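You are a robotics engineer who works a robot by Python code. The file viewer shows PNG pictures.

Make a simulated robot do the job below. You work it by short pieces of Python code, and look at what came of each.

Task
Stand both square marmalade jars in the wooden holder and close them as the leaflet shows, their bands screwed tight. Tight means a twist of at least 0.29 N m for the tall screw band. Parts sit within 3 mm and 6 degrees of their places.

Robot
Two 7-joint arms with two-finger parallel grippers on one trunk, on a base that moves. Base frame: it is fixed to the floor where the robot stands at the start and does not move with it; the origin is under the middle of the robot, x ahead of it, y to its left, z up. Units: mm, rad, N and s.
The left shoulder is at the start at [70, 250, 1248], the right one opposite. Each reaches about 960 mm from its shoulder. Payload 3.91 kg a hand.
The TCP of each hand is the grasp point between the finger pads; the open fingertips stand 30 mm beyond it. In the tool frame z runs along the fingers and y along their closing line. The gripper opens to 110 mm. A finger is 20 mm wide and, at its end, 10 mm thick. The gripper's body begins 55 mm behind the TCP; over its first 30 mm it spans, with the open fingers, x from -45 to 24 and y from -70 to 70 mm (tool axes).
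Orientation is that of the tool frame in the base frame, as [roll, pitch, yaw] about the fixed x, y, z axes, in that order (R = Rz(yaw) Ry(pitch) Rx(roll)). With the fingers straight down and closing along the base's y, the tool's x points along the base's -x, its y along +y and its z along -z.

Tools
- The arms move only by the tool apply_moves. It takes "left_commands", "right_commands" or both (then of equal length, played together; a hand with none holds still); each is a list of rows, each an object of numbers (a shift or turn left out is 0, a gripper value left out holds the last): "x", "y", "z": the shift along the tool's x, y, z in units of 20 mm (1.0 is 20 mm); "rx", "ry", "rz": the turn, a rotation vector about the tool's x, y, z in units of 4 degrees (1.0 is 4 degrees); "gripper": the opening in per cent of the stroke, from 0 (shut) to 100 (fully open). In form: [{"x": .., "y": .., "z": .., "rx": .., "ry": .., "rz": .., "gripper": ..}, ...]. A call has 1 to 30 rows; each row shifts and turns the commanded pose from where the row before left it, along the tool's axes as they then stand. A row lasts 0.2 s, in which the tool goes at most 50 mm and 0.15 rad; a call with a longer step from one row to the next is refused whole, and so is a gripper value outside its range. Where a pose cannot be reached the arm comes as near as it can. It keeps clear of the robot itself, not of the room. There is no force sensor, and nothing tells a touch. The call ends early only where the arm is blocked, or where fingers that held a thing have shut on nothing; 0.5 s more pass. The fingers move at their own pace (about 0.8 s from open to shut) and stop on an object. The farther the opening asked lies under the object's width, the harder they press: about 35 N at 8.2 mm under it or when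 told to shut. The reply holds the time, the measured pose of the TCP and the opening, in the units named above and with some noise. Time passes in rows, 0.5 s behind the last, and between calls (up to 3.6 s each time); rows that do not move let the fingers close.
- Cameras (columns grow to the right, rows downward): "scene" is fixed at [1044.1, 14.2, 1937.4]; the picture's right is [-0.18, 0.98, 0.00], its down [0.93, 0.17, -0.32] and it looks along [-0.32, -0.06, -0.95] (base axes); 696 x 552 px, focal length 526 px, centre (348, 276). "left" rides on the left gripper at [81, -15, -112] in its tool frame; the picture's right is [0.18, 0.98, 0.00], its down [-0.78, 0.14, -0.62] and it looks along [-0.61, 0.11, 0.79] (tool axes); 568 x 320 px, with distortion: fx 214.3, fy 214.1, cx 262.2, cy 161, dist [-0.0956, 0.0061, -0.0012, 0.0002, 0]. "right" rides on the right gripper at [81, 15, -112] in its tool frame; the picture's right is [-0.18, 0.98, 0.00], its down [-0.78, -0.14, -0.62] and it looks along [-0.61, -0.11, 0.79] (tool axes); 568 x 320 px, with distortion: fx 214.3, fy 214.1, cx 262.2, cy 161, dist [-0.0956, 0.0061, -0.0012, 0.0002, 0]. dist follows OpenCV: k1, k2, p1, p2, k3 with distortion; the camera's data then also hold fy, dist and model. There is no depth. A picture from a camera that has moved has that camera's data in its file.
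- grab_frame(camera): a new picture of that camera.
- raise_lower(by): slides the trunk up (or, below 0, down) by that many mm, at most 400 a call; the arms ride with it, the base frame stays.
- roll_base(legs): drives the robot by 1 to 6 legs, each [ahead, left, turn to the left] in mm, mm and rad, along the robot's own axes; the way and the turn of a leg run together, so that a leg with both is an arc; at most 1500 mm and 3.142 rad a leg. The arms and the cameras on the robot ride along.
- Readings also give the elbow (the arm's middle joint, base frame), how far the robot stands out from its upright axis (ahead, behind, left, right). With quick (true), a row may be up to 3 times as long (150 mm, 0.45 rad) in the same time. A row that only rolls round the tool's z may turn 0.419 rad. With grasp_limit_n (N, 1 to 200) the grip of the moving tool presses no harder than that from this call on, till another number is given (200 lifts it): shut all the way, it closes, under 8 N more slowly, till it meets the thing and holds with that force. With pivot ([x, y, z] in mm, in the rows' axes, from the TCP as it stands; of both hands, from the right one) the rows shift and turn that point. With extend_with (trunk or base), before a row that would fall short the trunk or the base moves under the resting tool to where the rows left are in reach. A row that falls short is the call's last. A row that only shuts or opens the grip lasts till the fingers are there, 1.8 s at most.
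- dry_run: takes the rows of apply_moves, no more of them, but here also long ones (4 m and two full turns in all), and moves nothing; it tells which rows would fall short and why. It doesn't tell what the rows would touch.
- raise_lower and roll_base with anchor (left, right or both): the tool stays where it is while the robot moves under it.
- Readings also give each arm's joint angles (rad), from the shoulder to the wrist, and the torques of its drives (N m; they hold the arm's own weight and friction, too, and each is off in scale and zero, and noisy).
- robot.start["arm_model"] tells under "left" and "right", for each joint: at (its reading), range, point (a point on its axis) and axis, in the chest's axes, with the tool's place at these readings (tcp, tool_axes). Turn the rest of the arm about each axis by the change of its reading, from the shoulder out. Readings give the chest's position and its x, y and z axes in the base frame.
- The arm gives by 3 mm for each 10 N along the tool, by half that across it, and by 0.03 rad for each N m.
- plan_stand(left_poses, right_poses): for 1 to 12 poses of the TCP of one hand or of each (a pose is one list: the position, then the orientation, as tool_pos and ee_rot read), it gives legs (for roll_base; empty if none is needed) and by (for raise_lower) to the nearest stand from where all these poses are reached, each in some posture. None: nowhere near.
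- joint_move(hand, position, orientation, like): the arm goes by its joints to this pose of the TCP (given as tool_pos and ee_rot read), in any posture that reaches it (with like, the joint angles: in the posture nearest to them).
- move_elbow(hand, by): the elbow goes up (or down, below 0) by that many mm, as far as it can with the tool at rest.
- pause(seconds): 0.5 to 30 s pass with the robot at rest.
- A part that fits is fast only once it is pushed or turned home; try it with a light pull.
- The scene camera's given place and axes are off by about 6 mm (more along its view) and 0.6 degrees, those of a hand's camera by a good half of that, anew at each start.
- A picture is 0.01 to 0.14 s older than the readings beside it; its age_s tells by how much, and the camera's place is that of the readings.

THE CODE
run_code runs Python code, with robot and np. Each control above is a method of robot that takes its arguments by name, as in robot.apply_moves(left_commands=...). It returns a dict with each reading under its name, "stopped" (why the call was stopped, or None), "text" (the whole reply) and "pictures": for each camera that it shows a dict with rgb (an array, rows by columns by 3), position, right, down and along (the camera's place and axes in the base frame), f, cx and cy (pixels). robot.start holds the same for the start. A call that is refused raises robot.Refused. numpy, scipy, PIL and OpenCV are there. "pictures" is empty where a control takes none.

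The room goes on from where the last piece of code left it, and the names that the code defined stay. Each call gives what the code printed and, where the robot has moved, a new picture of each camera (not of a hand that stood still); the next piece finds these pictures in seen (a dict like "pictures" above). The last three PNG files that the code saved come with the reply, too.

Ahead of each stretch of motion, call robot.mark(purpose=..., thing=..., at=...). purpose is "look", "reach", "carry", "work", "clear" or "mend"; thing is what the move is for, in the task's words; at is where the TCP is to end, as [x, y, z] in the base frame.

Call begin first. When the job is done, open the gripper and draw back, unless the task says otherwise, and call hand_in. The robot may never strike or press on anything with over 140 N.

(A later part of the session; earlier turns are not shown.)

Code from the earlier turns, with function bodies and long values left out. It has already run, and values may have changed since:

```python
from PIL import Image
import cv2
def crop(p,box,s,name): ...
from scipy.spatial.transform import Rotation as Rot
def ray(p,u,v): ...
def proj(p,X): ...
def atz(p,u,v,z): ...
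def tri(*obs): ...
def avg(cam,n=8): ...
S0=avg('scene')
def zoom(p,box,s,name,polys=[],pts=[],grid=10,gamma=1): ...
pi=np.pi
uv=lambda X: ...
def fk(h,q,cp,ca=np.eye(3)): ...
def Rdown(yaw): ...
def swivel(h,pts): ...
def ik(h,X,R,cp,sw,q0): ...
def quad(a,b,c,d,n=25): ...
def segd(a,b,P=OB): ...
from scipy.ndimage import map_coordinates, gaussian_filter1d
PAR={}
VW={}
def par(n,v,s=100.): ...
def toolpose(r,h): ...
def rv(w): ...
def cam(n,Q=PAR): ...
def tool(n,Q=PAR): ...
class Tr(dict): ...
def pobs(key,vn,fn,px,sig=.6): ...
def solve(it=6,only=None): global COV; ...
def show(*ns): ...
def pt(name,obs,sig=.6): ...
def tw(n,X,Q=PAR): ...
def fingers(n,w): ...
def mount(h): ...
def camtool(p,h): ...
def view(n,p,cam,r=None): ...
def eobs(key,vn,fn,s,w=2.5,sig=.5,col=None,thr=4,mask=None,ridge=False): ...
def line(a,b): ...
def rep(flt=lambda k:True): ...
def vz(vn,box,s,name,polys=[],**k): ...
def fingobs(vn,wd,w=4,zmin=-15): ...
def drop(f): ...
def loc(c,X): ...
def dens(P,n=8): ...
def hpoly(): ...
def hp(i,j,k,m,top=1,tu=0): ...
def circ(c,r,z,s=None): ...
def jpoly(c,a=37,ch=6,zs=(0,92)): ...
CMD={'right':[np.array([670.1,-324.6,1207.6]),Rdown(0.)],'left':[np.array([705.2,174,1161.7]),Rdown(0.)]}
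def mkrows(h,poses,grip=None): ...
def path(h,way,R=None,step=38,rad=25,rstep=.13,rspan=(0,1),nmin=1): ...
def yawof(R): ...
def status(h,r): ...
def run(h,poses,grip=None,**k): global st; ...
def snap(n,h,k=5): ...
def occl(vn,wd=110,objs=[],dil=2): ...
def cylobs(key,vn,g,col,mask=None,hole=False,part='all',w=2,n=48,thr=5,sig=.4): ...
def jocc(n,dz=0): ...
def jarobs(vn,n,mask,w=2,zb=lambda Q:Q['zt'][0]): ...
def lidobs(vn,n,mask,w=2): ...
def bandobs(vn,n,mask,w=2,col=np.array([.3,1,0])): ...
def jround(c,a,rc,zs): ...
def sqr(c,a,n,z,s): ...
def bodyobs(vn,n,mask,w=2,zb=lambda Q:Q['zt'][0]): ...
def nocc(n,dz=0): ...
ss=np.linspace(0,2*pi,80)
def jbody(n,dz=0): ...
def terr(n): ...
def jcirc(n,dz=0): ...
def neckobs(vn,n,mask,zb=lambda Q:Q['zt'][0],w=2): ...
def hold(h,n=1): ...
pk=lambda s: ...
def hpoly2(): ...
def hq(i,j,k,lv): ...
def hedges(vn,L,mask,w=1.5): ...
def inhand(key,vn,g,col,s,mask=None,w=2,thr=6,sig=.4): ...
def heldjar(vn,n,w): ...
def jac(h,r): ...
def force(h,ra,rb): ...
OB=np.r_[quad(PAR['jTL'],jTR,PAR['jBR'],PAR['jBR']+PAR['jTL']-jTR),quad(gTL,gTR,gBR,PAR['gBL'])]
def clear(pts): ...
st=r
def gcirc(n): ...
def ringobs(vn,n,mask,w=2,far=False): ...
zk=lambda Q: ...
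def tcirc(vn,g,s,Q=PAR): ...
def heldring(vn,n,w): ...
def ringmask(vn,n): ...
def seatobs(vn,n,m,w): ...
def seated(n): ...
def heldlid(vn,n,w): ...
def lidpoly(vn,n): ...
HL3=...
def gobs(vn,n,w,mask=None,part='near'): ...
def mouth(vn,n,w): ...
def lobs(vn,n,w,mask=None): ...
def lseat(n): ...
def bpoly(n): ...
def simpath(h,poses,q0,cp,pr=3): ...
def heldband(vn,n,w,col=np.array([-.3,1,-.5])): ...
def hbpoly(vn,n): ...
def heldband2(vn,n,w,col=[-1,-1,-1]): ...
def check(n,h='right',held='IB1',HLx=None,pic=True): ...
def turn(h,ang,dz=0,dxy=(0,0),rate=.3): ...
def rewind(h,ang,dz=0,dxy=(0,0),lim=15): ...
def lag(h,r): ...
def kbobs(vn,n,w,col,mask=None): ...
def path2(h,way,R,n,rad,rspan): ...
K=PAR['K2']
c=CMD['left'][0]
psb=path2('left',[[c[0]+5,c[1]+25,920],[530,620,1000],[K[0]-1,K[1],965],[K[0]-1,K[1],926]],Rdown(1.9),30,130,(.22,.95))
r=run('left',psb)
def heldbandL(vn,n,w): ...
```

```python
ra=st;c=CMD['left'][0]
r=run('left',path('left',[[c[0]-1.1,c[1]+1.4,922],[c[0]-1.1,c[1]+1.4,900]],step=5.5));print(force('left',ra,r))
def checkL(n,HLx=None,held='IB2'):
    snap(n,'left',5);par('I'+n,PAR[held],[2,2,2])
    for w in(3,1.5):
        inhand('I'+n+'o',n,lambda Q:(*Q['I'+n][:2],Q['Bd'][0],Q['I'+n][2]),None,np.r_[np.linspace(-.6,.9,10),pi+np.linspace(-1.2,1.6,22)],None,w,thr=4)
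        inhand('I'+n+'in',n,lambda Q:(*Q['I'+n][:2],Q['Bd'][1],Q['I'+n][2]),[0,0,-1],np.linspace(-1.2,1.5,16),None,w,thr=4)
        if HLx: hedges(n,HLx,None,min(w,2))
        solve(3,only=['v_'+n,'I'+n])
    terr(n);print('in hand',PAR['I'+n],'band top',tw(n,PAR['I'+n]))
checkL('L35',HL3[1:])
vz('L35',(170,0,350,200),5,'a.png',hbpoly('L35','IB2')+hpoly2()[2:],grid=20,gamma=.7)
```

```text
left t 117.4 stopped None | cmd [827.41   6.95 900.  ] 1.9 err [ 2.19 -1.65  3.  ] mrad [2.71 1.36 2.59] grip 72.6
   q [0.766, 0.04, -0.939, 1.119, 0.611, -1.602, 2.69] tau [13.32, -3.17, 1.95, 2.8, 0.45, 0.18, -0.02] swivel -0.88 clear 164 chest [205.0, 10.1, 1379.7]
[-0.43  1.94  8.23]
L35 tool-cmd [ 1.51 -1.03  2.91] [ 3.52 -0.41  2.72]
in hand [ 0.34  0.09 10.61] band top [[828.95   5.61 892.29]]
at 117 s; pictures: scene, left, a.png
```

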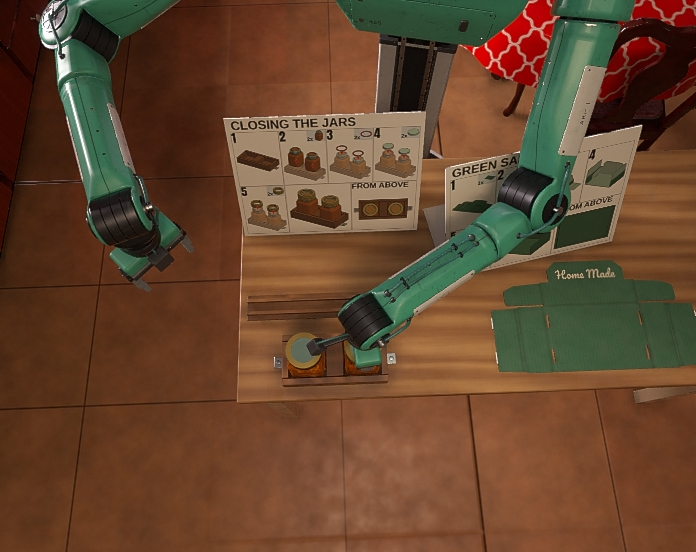

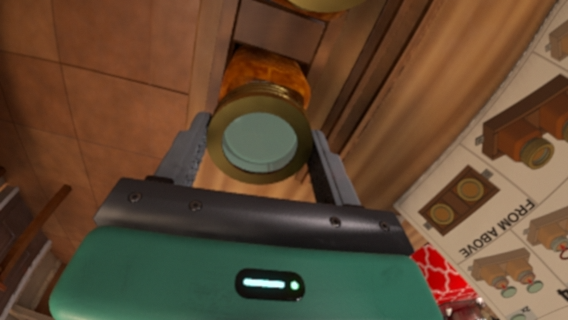

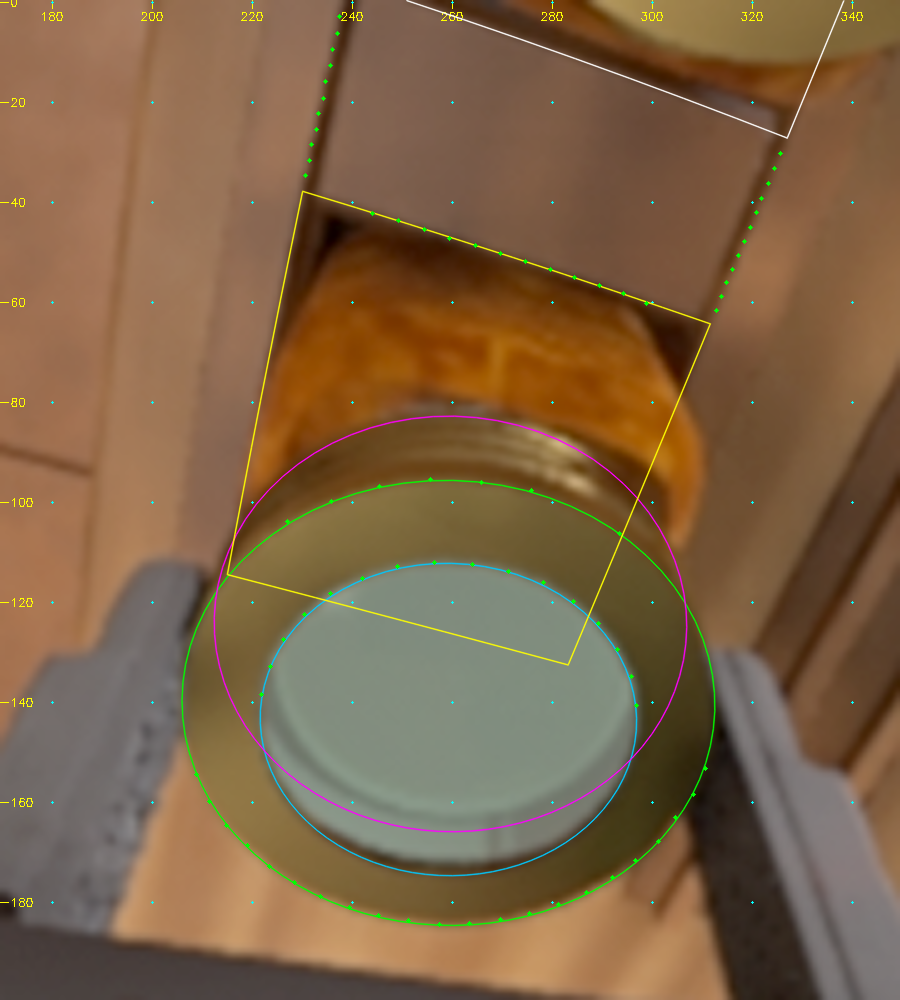

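```python
K=PAR['K2'];robot.mark(purpose='work',thing='second tall screw band',at=[float(K[0]),float(K[1]),894])
r=run('left',turn('left',5.7,-3.6,(.2,0),.33));print(force('left',ra,r))
HL8=[('l2',(-.8,1,-1,'top'),(.8,1,-1,'top'),1),('fm',(1,-1,1,'top'),(1,1,-1,'top'),1),('f2',(1,1,-1,'top'),(1,1,.6,'top'),1),('nm',(-1,-1,1,'top'),(-1,1,-1,'top'),-1)]
checkL('L36',HL8)
vz('L36',(150,0,450,200),4.5,'a.png',hbpoly('L36','IB2')+hpoly2()[2:],grid=20,gamma=.7)
```

```text
left t 121.6 stopped None | cmd [827.61   6.95 896.4 ] 2.483 err [ 2.39 -0.45  1.  ] mrad [4.49 1.59 5.4 ] grip 72.5
   q [1.159, 0.141, -1.695, 1.108, 1.267, -1.237, -2.749] tau [18.35, -0.8, 4.1, 0.89, 0.16, -0.02, -0.06] swivel -0.06 clear 279 chest [204.3, 9.0, 1377.3]
[-4.85 -1.87  2.45]
L36 tool-cmd [ 1.62 -1.03  0.86] [4.44 2.04 8.01]
in hand [ 0.54  0.13 10.15] band top [[829.56   5.54 887.11]]
at 122 s; pictures: scene, left, a.png
```

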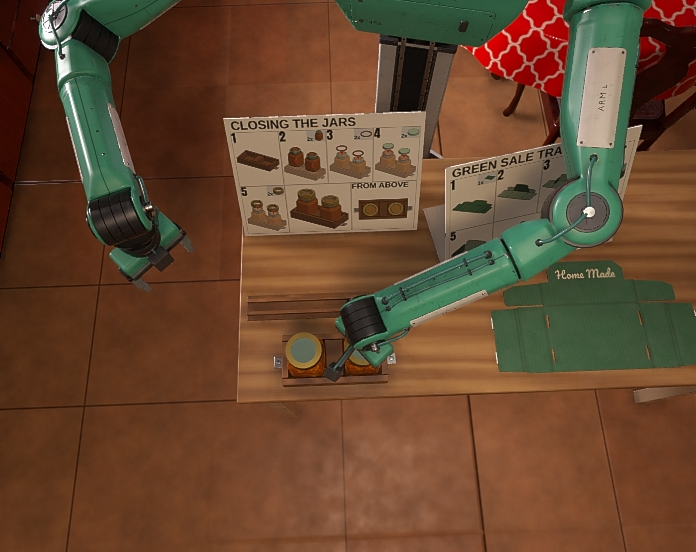

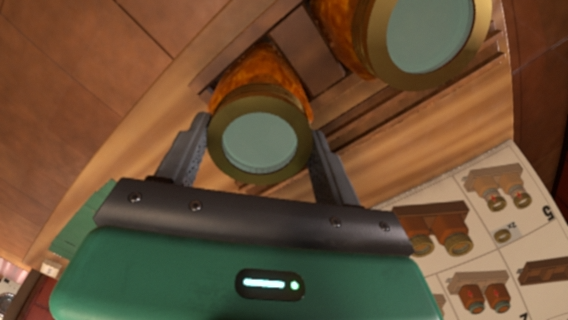

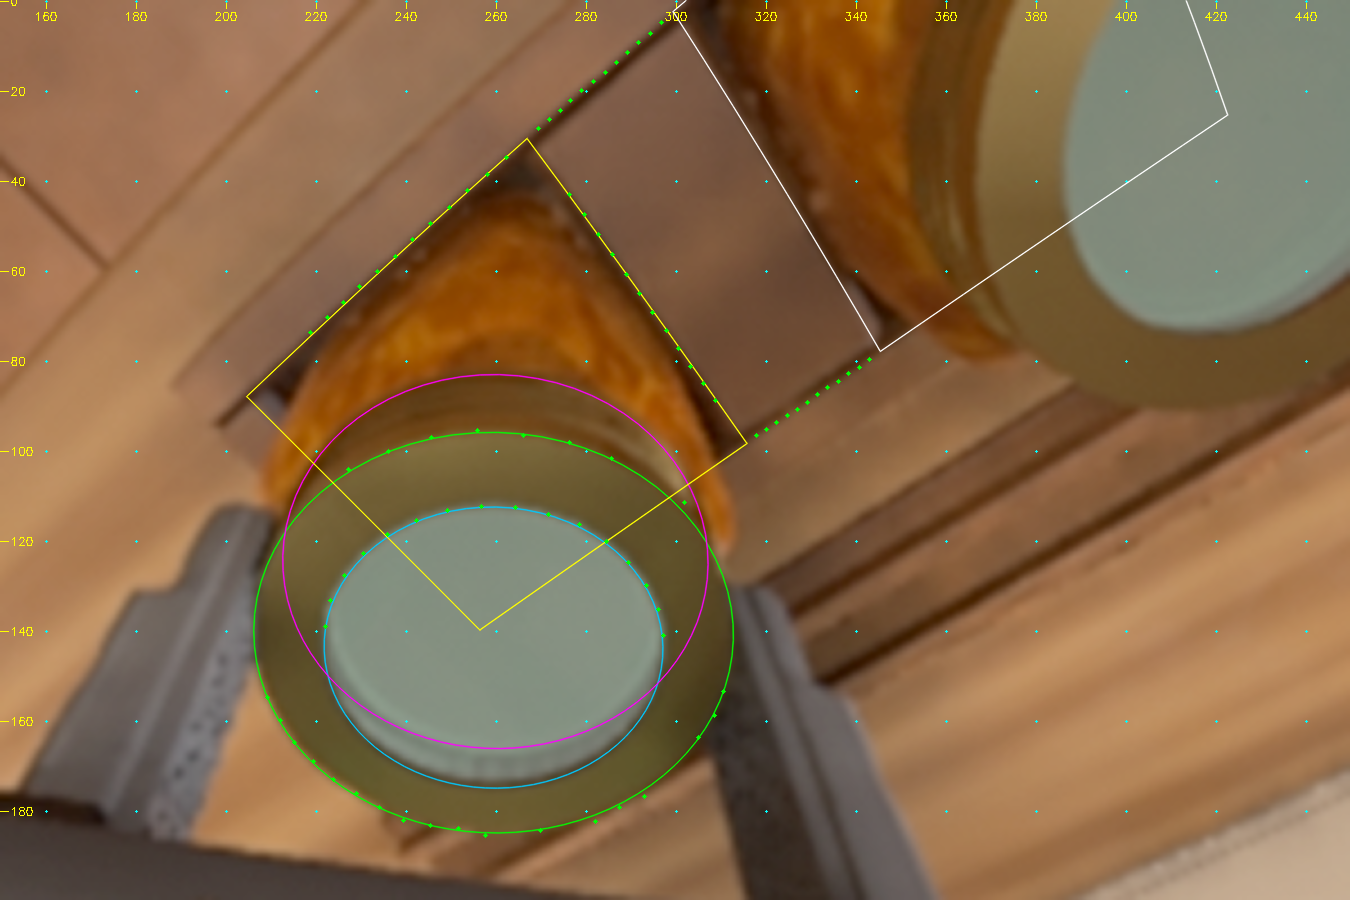

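```python
r=rewind('left',5.0,.5,(0,0),22);rb=r
assert 68<r['left_gripper_width']<76
tot=0
for a in(3.3,.4,.3,.25,.25,.25,.25):
    r=run('left',turn('left',a,-.85*a,rate=.33 if a>1 else .12));tot+=a;tq=-r['left_joint torques'][6];print(tot,'torque',tq,'lag',lag('left',r),force('left',rb,r))
    if tq>.55:break
checkL('L37',HL8)
vz('L37',(150,0,568,200),3.5,'a.png',hbpoly('L37','IL37')+hpoly2()[2:],grid=20,gamma=.7)
```

```text
left t 126.3 stopped None | cmd [827.61   6.95 896.9 ] 1.2 err [ 1.69 -0.65 -0.4 ] mrad [4.66 0.98 6.6 ] grip 72.3
   q [0.827, 0.079, -1.077, 1.107, 0.733, -1.539, 2.054] tau [17.17, -2.46, 3.49, 4.21, 0.23, -0.3, 0.06] swivel -0.73 clear 184 chest [204.6, 9.2, 1377.5]
left t 128.9 stopped None | cmd [827.61   6.95 894.1 ] -2.1 err [ 2.99 -0.15 -2.  ] mrad [-0.8  -1.38  4.41] grip 72.2
   q [1.07, 0.145, -1.539, 1.105, 1.134, -1.312, -1.087] tau [20.19, -1.85, 4.61, 1.29, 0.16, 0.04, 0.04] swivel -0.23 clear 257 chest [205.7, 8.8, 1377.4]
3.3 torque -0.04 lag 4.407345478585847 [-4.76 -0.61  0.01]
left t 130.1 stopped None | cmd [827.61   6.95 893.75] -2.5 err [ 2.99 -0.15 -2.05] mrad [-0.47 -0.36  7.41] grip 72.2
   q [1.098, 0.145, -1.593, 1.103, 1.178, -1.283, -1.471] tau [19.11, -2.71, 5.1, 2.12, 0.21, -0.19, 0.05] swivel -0.17 clear 265 chest [204.7, 9.6, 1378.4]
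3.6999999999999997 torque -0.05 lag 7.407346193393486 [-3.01 -0.31 -1.06]
left t 131.1 stopped None | cmd [827.61   6.95 893.5 ] -2.8 err [ 3.19 -1.65 -1.2 ] mrad [ 1.5   0.55 18.41] grip 72.4
   q [1.108, 0.143, -1.613, 1.101, 1.194, -1.272, -1.754] tau [18.64, -1.81, 4.23, 2.11, 0.14, -0.93, -0.76] swivel -0.15 clear 269 chest [206.3, 10.1, 1379.3]
3.9999999999999996 torque 0.76 lag 18.40734251923932 [-0.73 -3.03 -2.08]
L37 tool-cmd [ 1.87 -0.96 -1.11] [ 0.15  0.98 21.09]
in hand [0.97 0.19 9.1 ] band top [[830.44   6.16 883.29]]
at 131 s; pictures: scene, left, a.png
```

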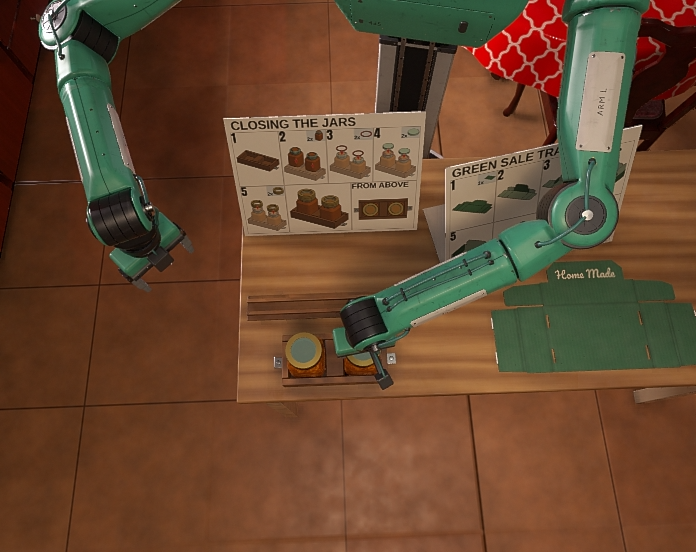

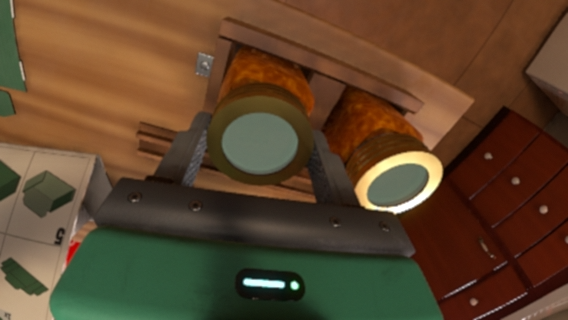

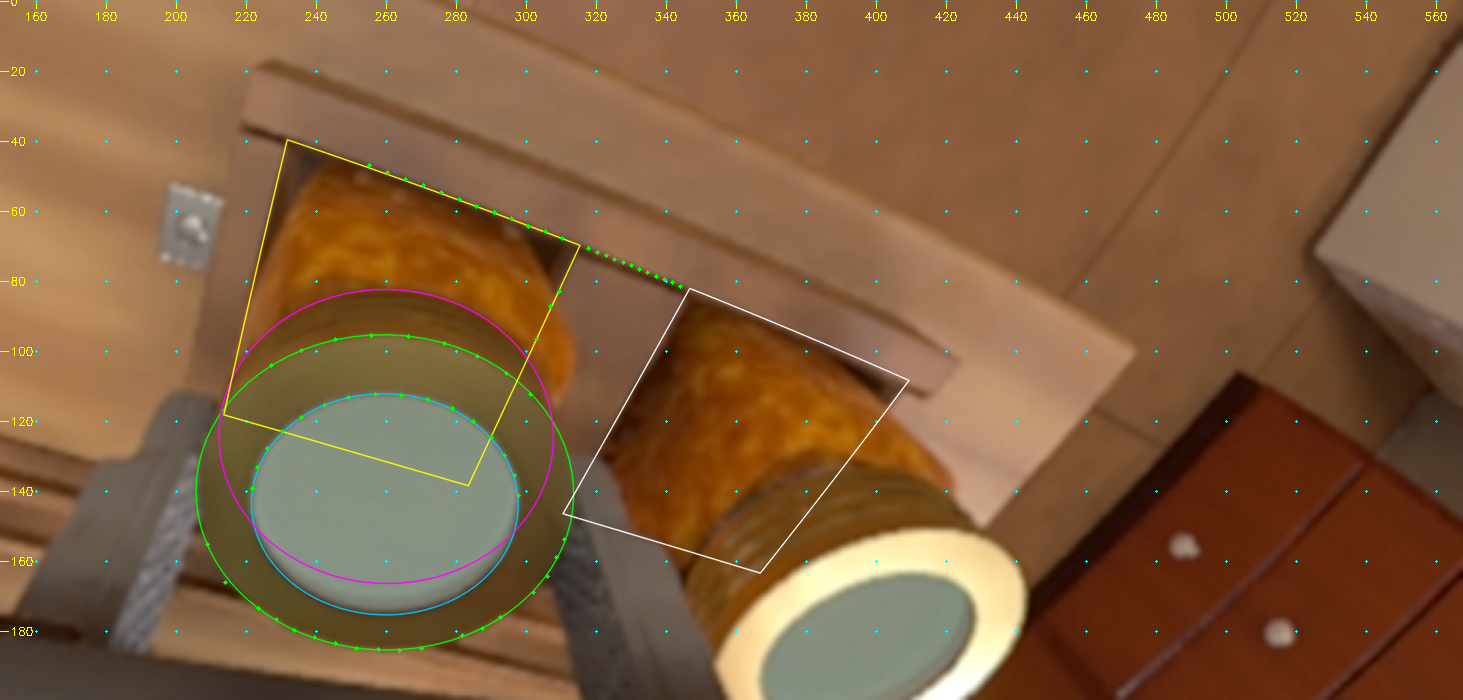

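```python
robot.mark(purpose='clear',thing='second tall screw band',at=[770,220,1050])
c=CMD['left'][0]
r=run('left',hold('left')+path('left',[[c[0],c[1],965],[770,220,1050]],step=42,rad=30),grip=95)
snap('S38','scene',12);snap('L38','left')
def jb(n,dy,z=(30,70)): return [sqr([*PAR[n][:2],PAR['H'][2]+dy],38.3,5.1,zk(PAR)+zz,ss) for zz in z]
def rect(vn,z,c=None,half=(75,130),s=6):
    cm=cam(vn);u,v=np.meshgrid(np.arange(-half[0]*s,half[0]*s)/s,np.arange(-half[1]*s,half[1]*s)/s,indexing='ij')
    q=proj(cm,loc(PAR['H'],np.c_[u.ravel(),v.ravel(),np.full(u.size,z)])).astype(np.float32)
    im=cv2.remap(cm['rgb'],q[:,0].reshape(u.shape),q[:,1].reshape(u.shape),cv2.INTER_CUBIC);return (255*(im/255.)**.7).astype(np.uint8)
Image.fromarray(np.vstack([rect('S24',800,s=5),rect('S38',800,s=5)])).save('a.png')
d=np.abs(VW['S38']['p']['rgb'].astype(int)-S0['rgb']).sum(2);Image.fromarray(np.clip(d*2,0,255).astype(np.uint8)).resize((1392,1104)).save('b.png')
```

```text
left t 134.5 stopped None | cmd [ 770.  220. 1050.] -2.8 err [ 1.1 -0.6 -1.1] mrad [-0.56 -0.2   3.41] grip 95.4
   q [1.269, 0.763, -1.529, 1.775, 1.319, -1.45, -1.773] tau [16.58, 1.42, 6.11, 1.0, 0.04, -0.09, 0.07] swivel -0.05 clear 326 chest [205.5, 10.0, 1378.6]
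at 135 s; pictures: scene, left, a.png, b.png
```

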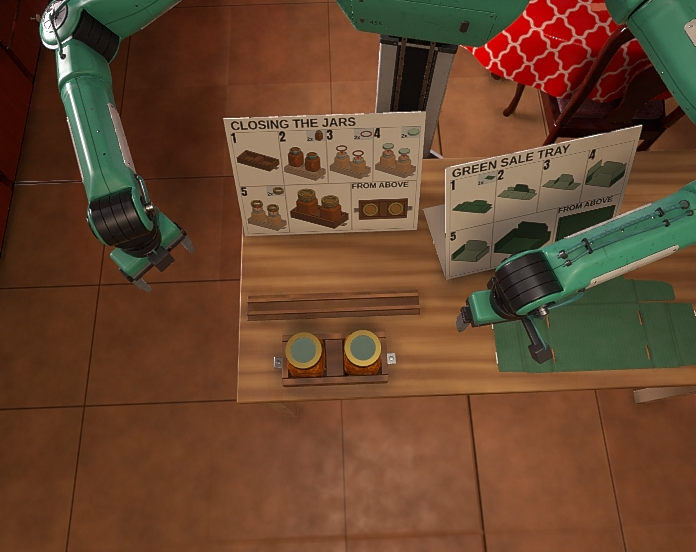

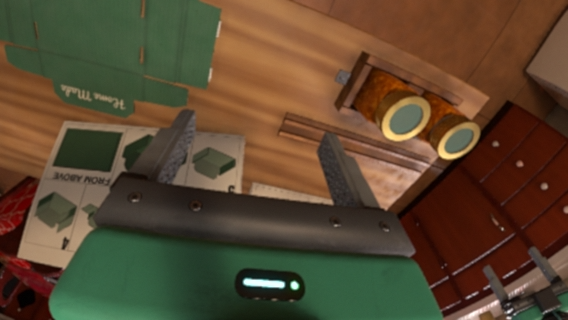

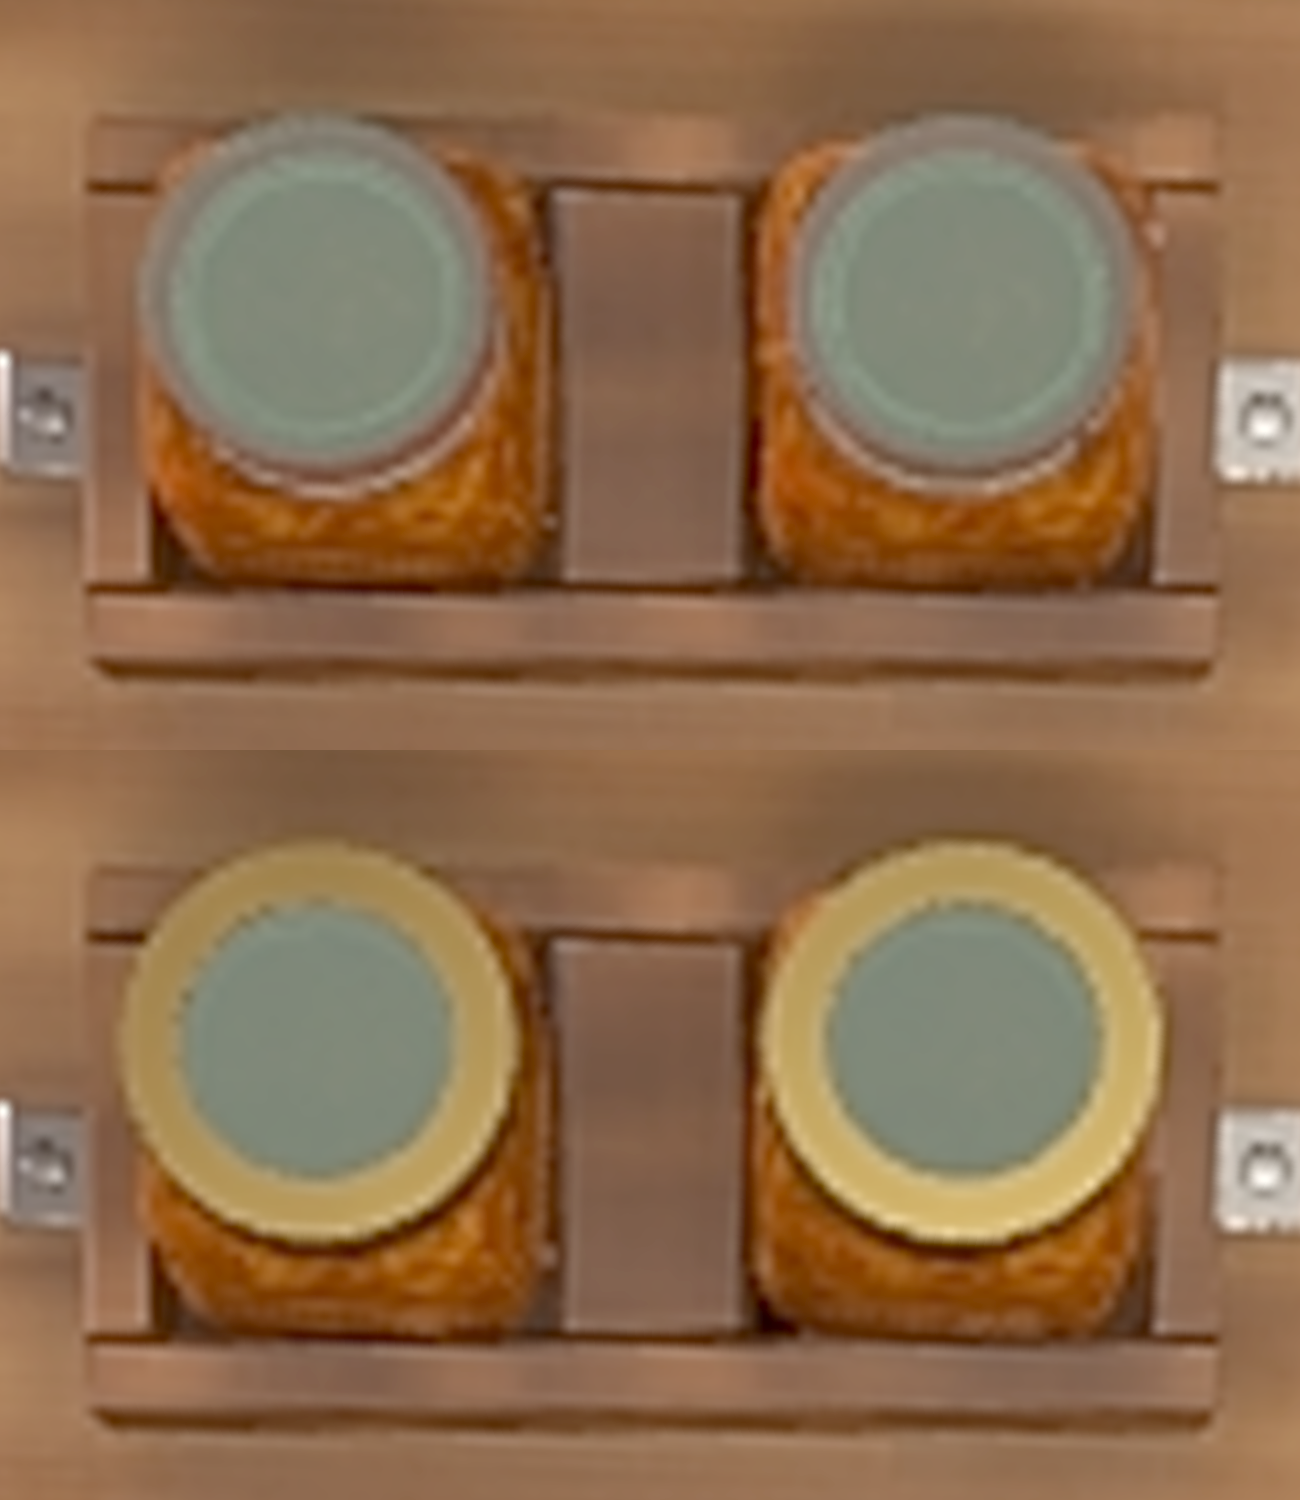

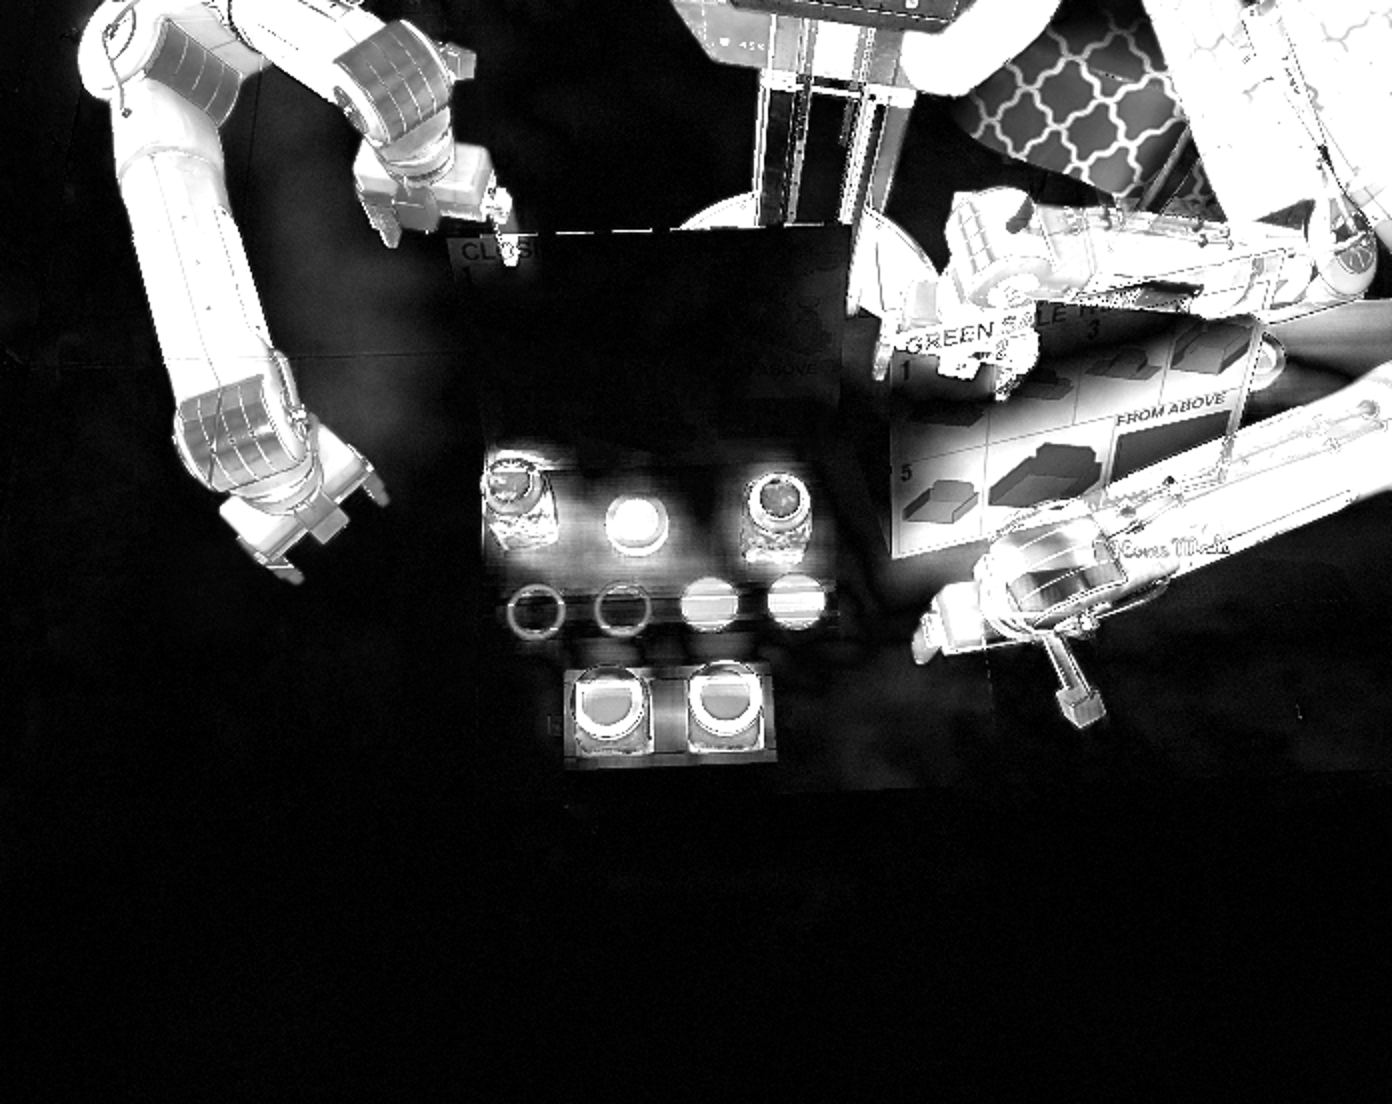

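```python
from scipy.ndimage import gaussian_filter
def tex(vn,n,dy):
    s=np.linspace(-.55,.55,45);X=np.concatenate([sqr([*PAR[n][:2],PAR['H'][2]+dy],38,5.1,z,s) for z in np.linspace(795,835,8)])
    q=proj(cam(vn),X);g=VW[vn]['lin'][...,1];g=np.log(g+5);g=g-gaussian_filter(g,1.5);return map_coordinates(g,[q[:,1],q[:,0]],order=3)
for n in['K1','K2']:
    A=np.arange(-10,10.1,.5);c=[np.corrcoef(tex('S24',n,0),tex('S38',n,np.radians(a)))[0,1] for a in A];print(n,'turn deg',A[np.argmax(c)],max(c))
for n,k in[('K1b','K1'),('K2b','K2')]:par(n,[*PAR[k][:2],883.5],[3,3,5])
for w in(2.5,1.5):
    for vn in['S38','L38']:
        for n in['K1b','K2b']:
            cylobs(n+'i',vn,lambda Q,n=n:(*Q[n][:2],Q['Bd'][1],Q[n][2],Q[n][2]),[1,0,-.3],None,w=w)
            cylobs(n+'o',vn,lambda Q,n=n:(*Q[n][:2],Q['Bd'][0],Q[n][2],Q[n][2]),[0,-1,0],None,w=w)
    hedges('L38',[('f',(1,-1,.5,'top'),(1,1,1,'top'),1),('r2',(-.8,1,1,'top'),(.8,1,1,'top'),-1)],None,w)
    solve(3,only=['K1b','K2b','v_L38'])
show('K1b','K2b');print(pk(-1),pk(1))
zoom(cam('L38'),(320,35,500,170),7,'a.png',grid=0,gamma=.75)
```

```text
K1 turn deg -0.5 0.9222100757936571
K2 turn deg -2.0 0.6789613145352442
K1b [ 856.33 -111.29  883.02] +- [0.23 0.32 0.55]
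K2b [830.03   5.59 882.48] +- [0.22 0.29 0.55]
[ 856.24 -111.62    0.  ] [829.93   5.58   0.  ]
at 135 s; pictures: a.png
```

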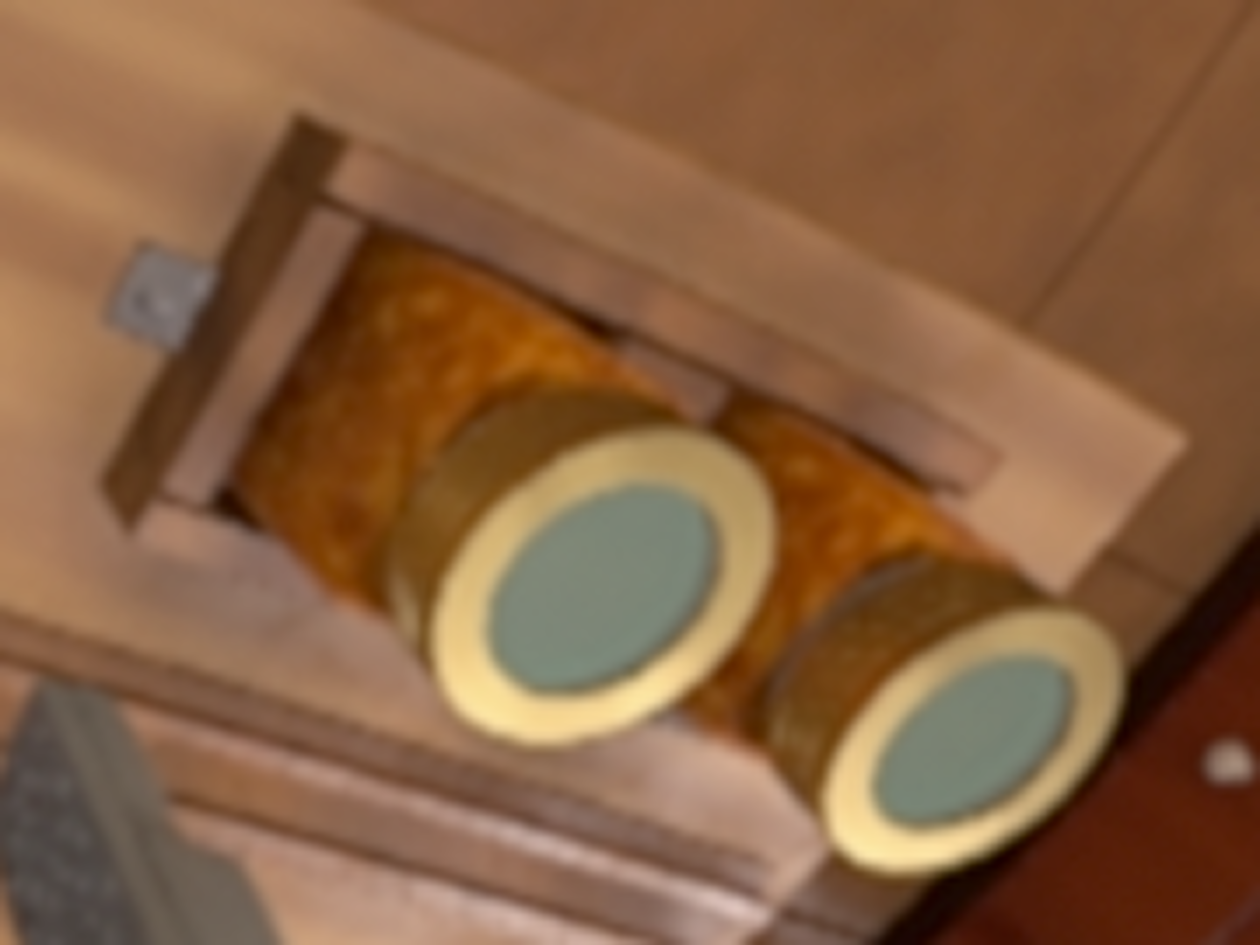

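Request:
hand_in()

```text
Handed in.
```

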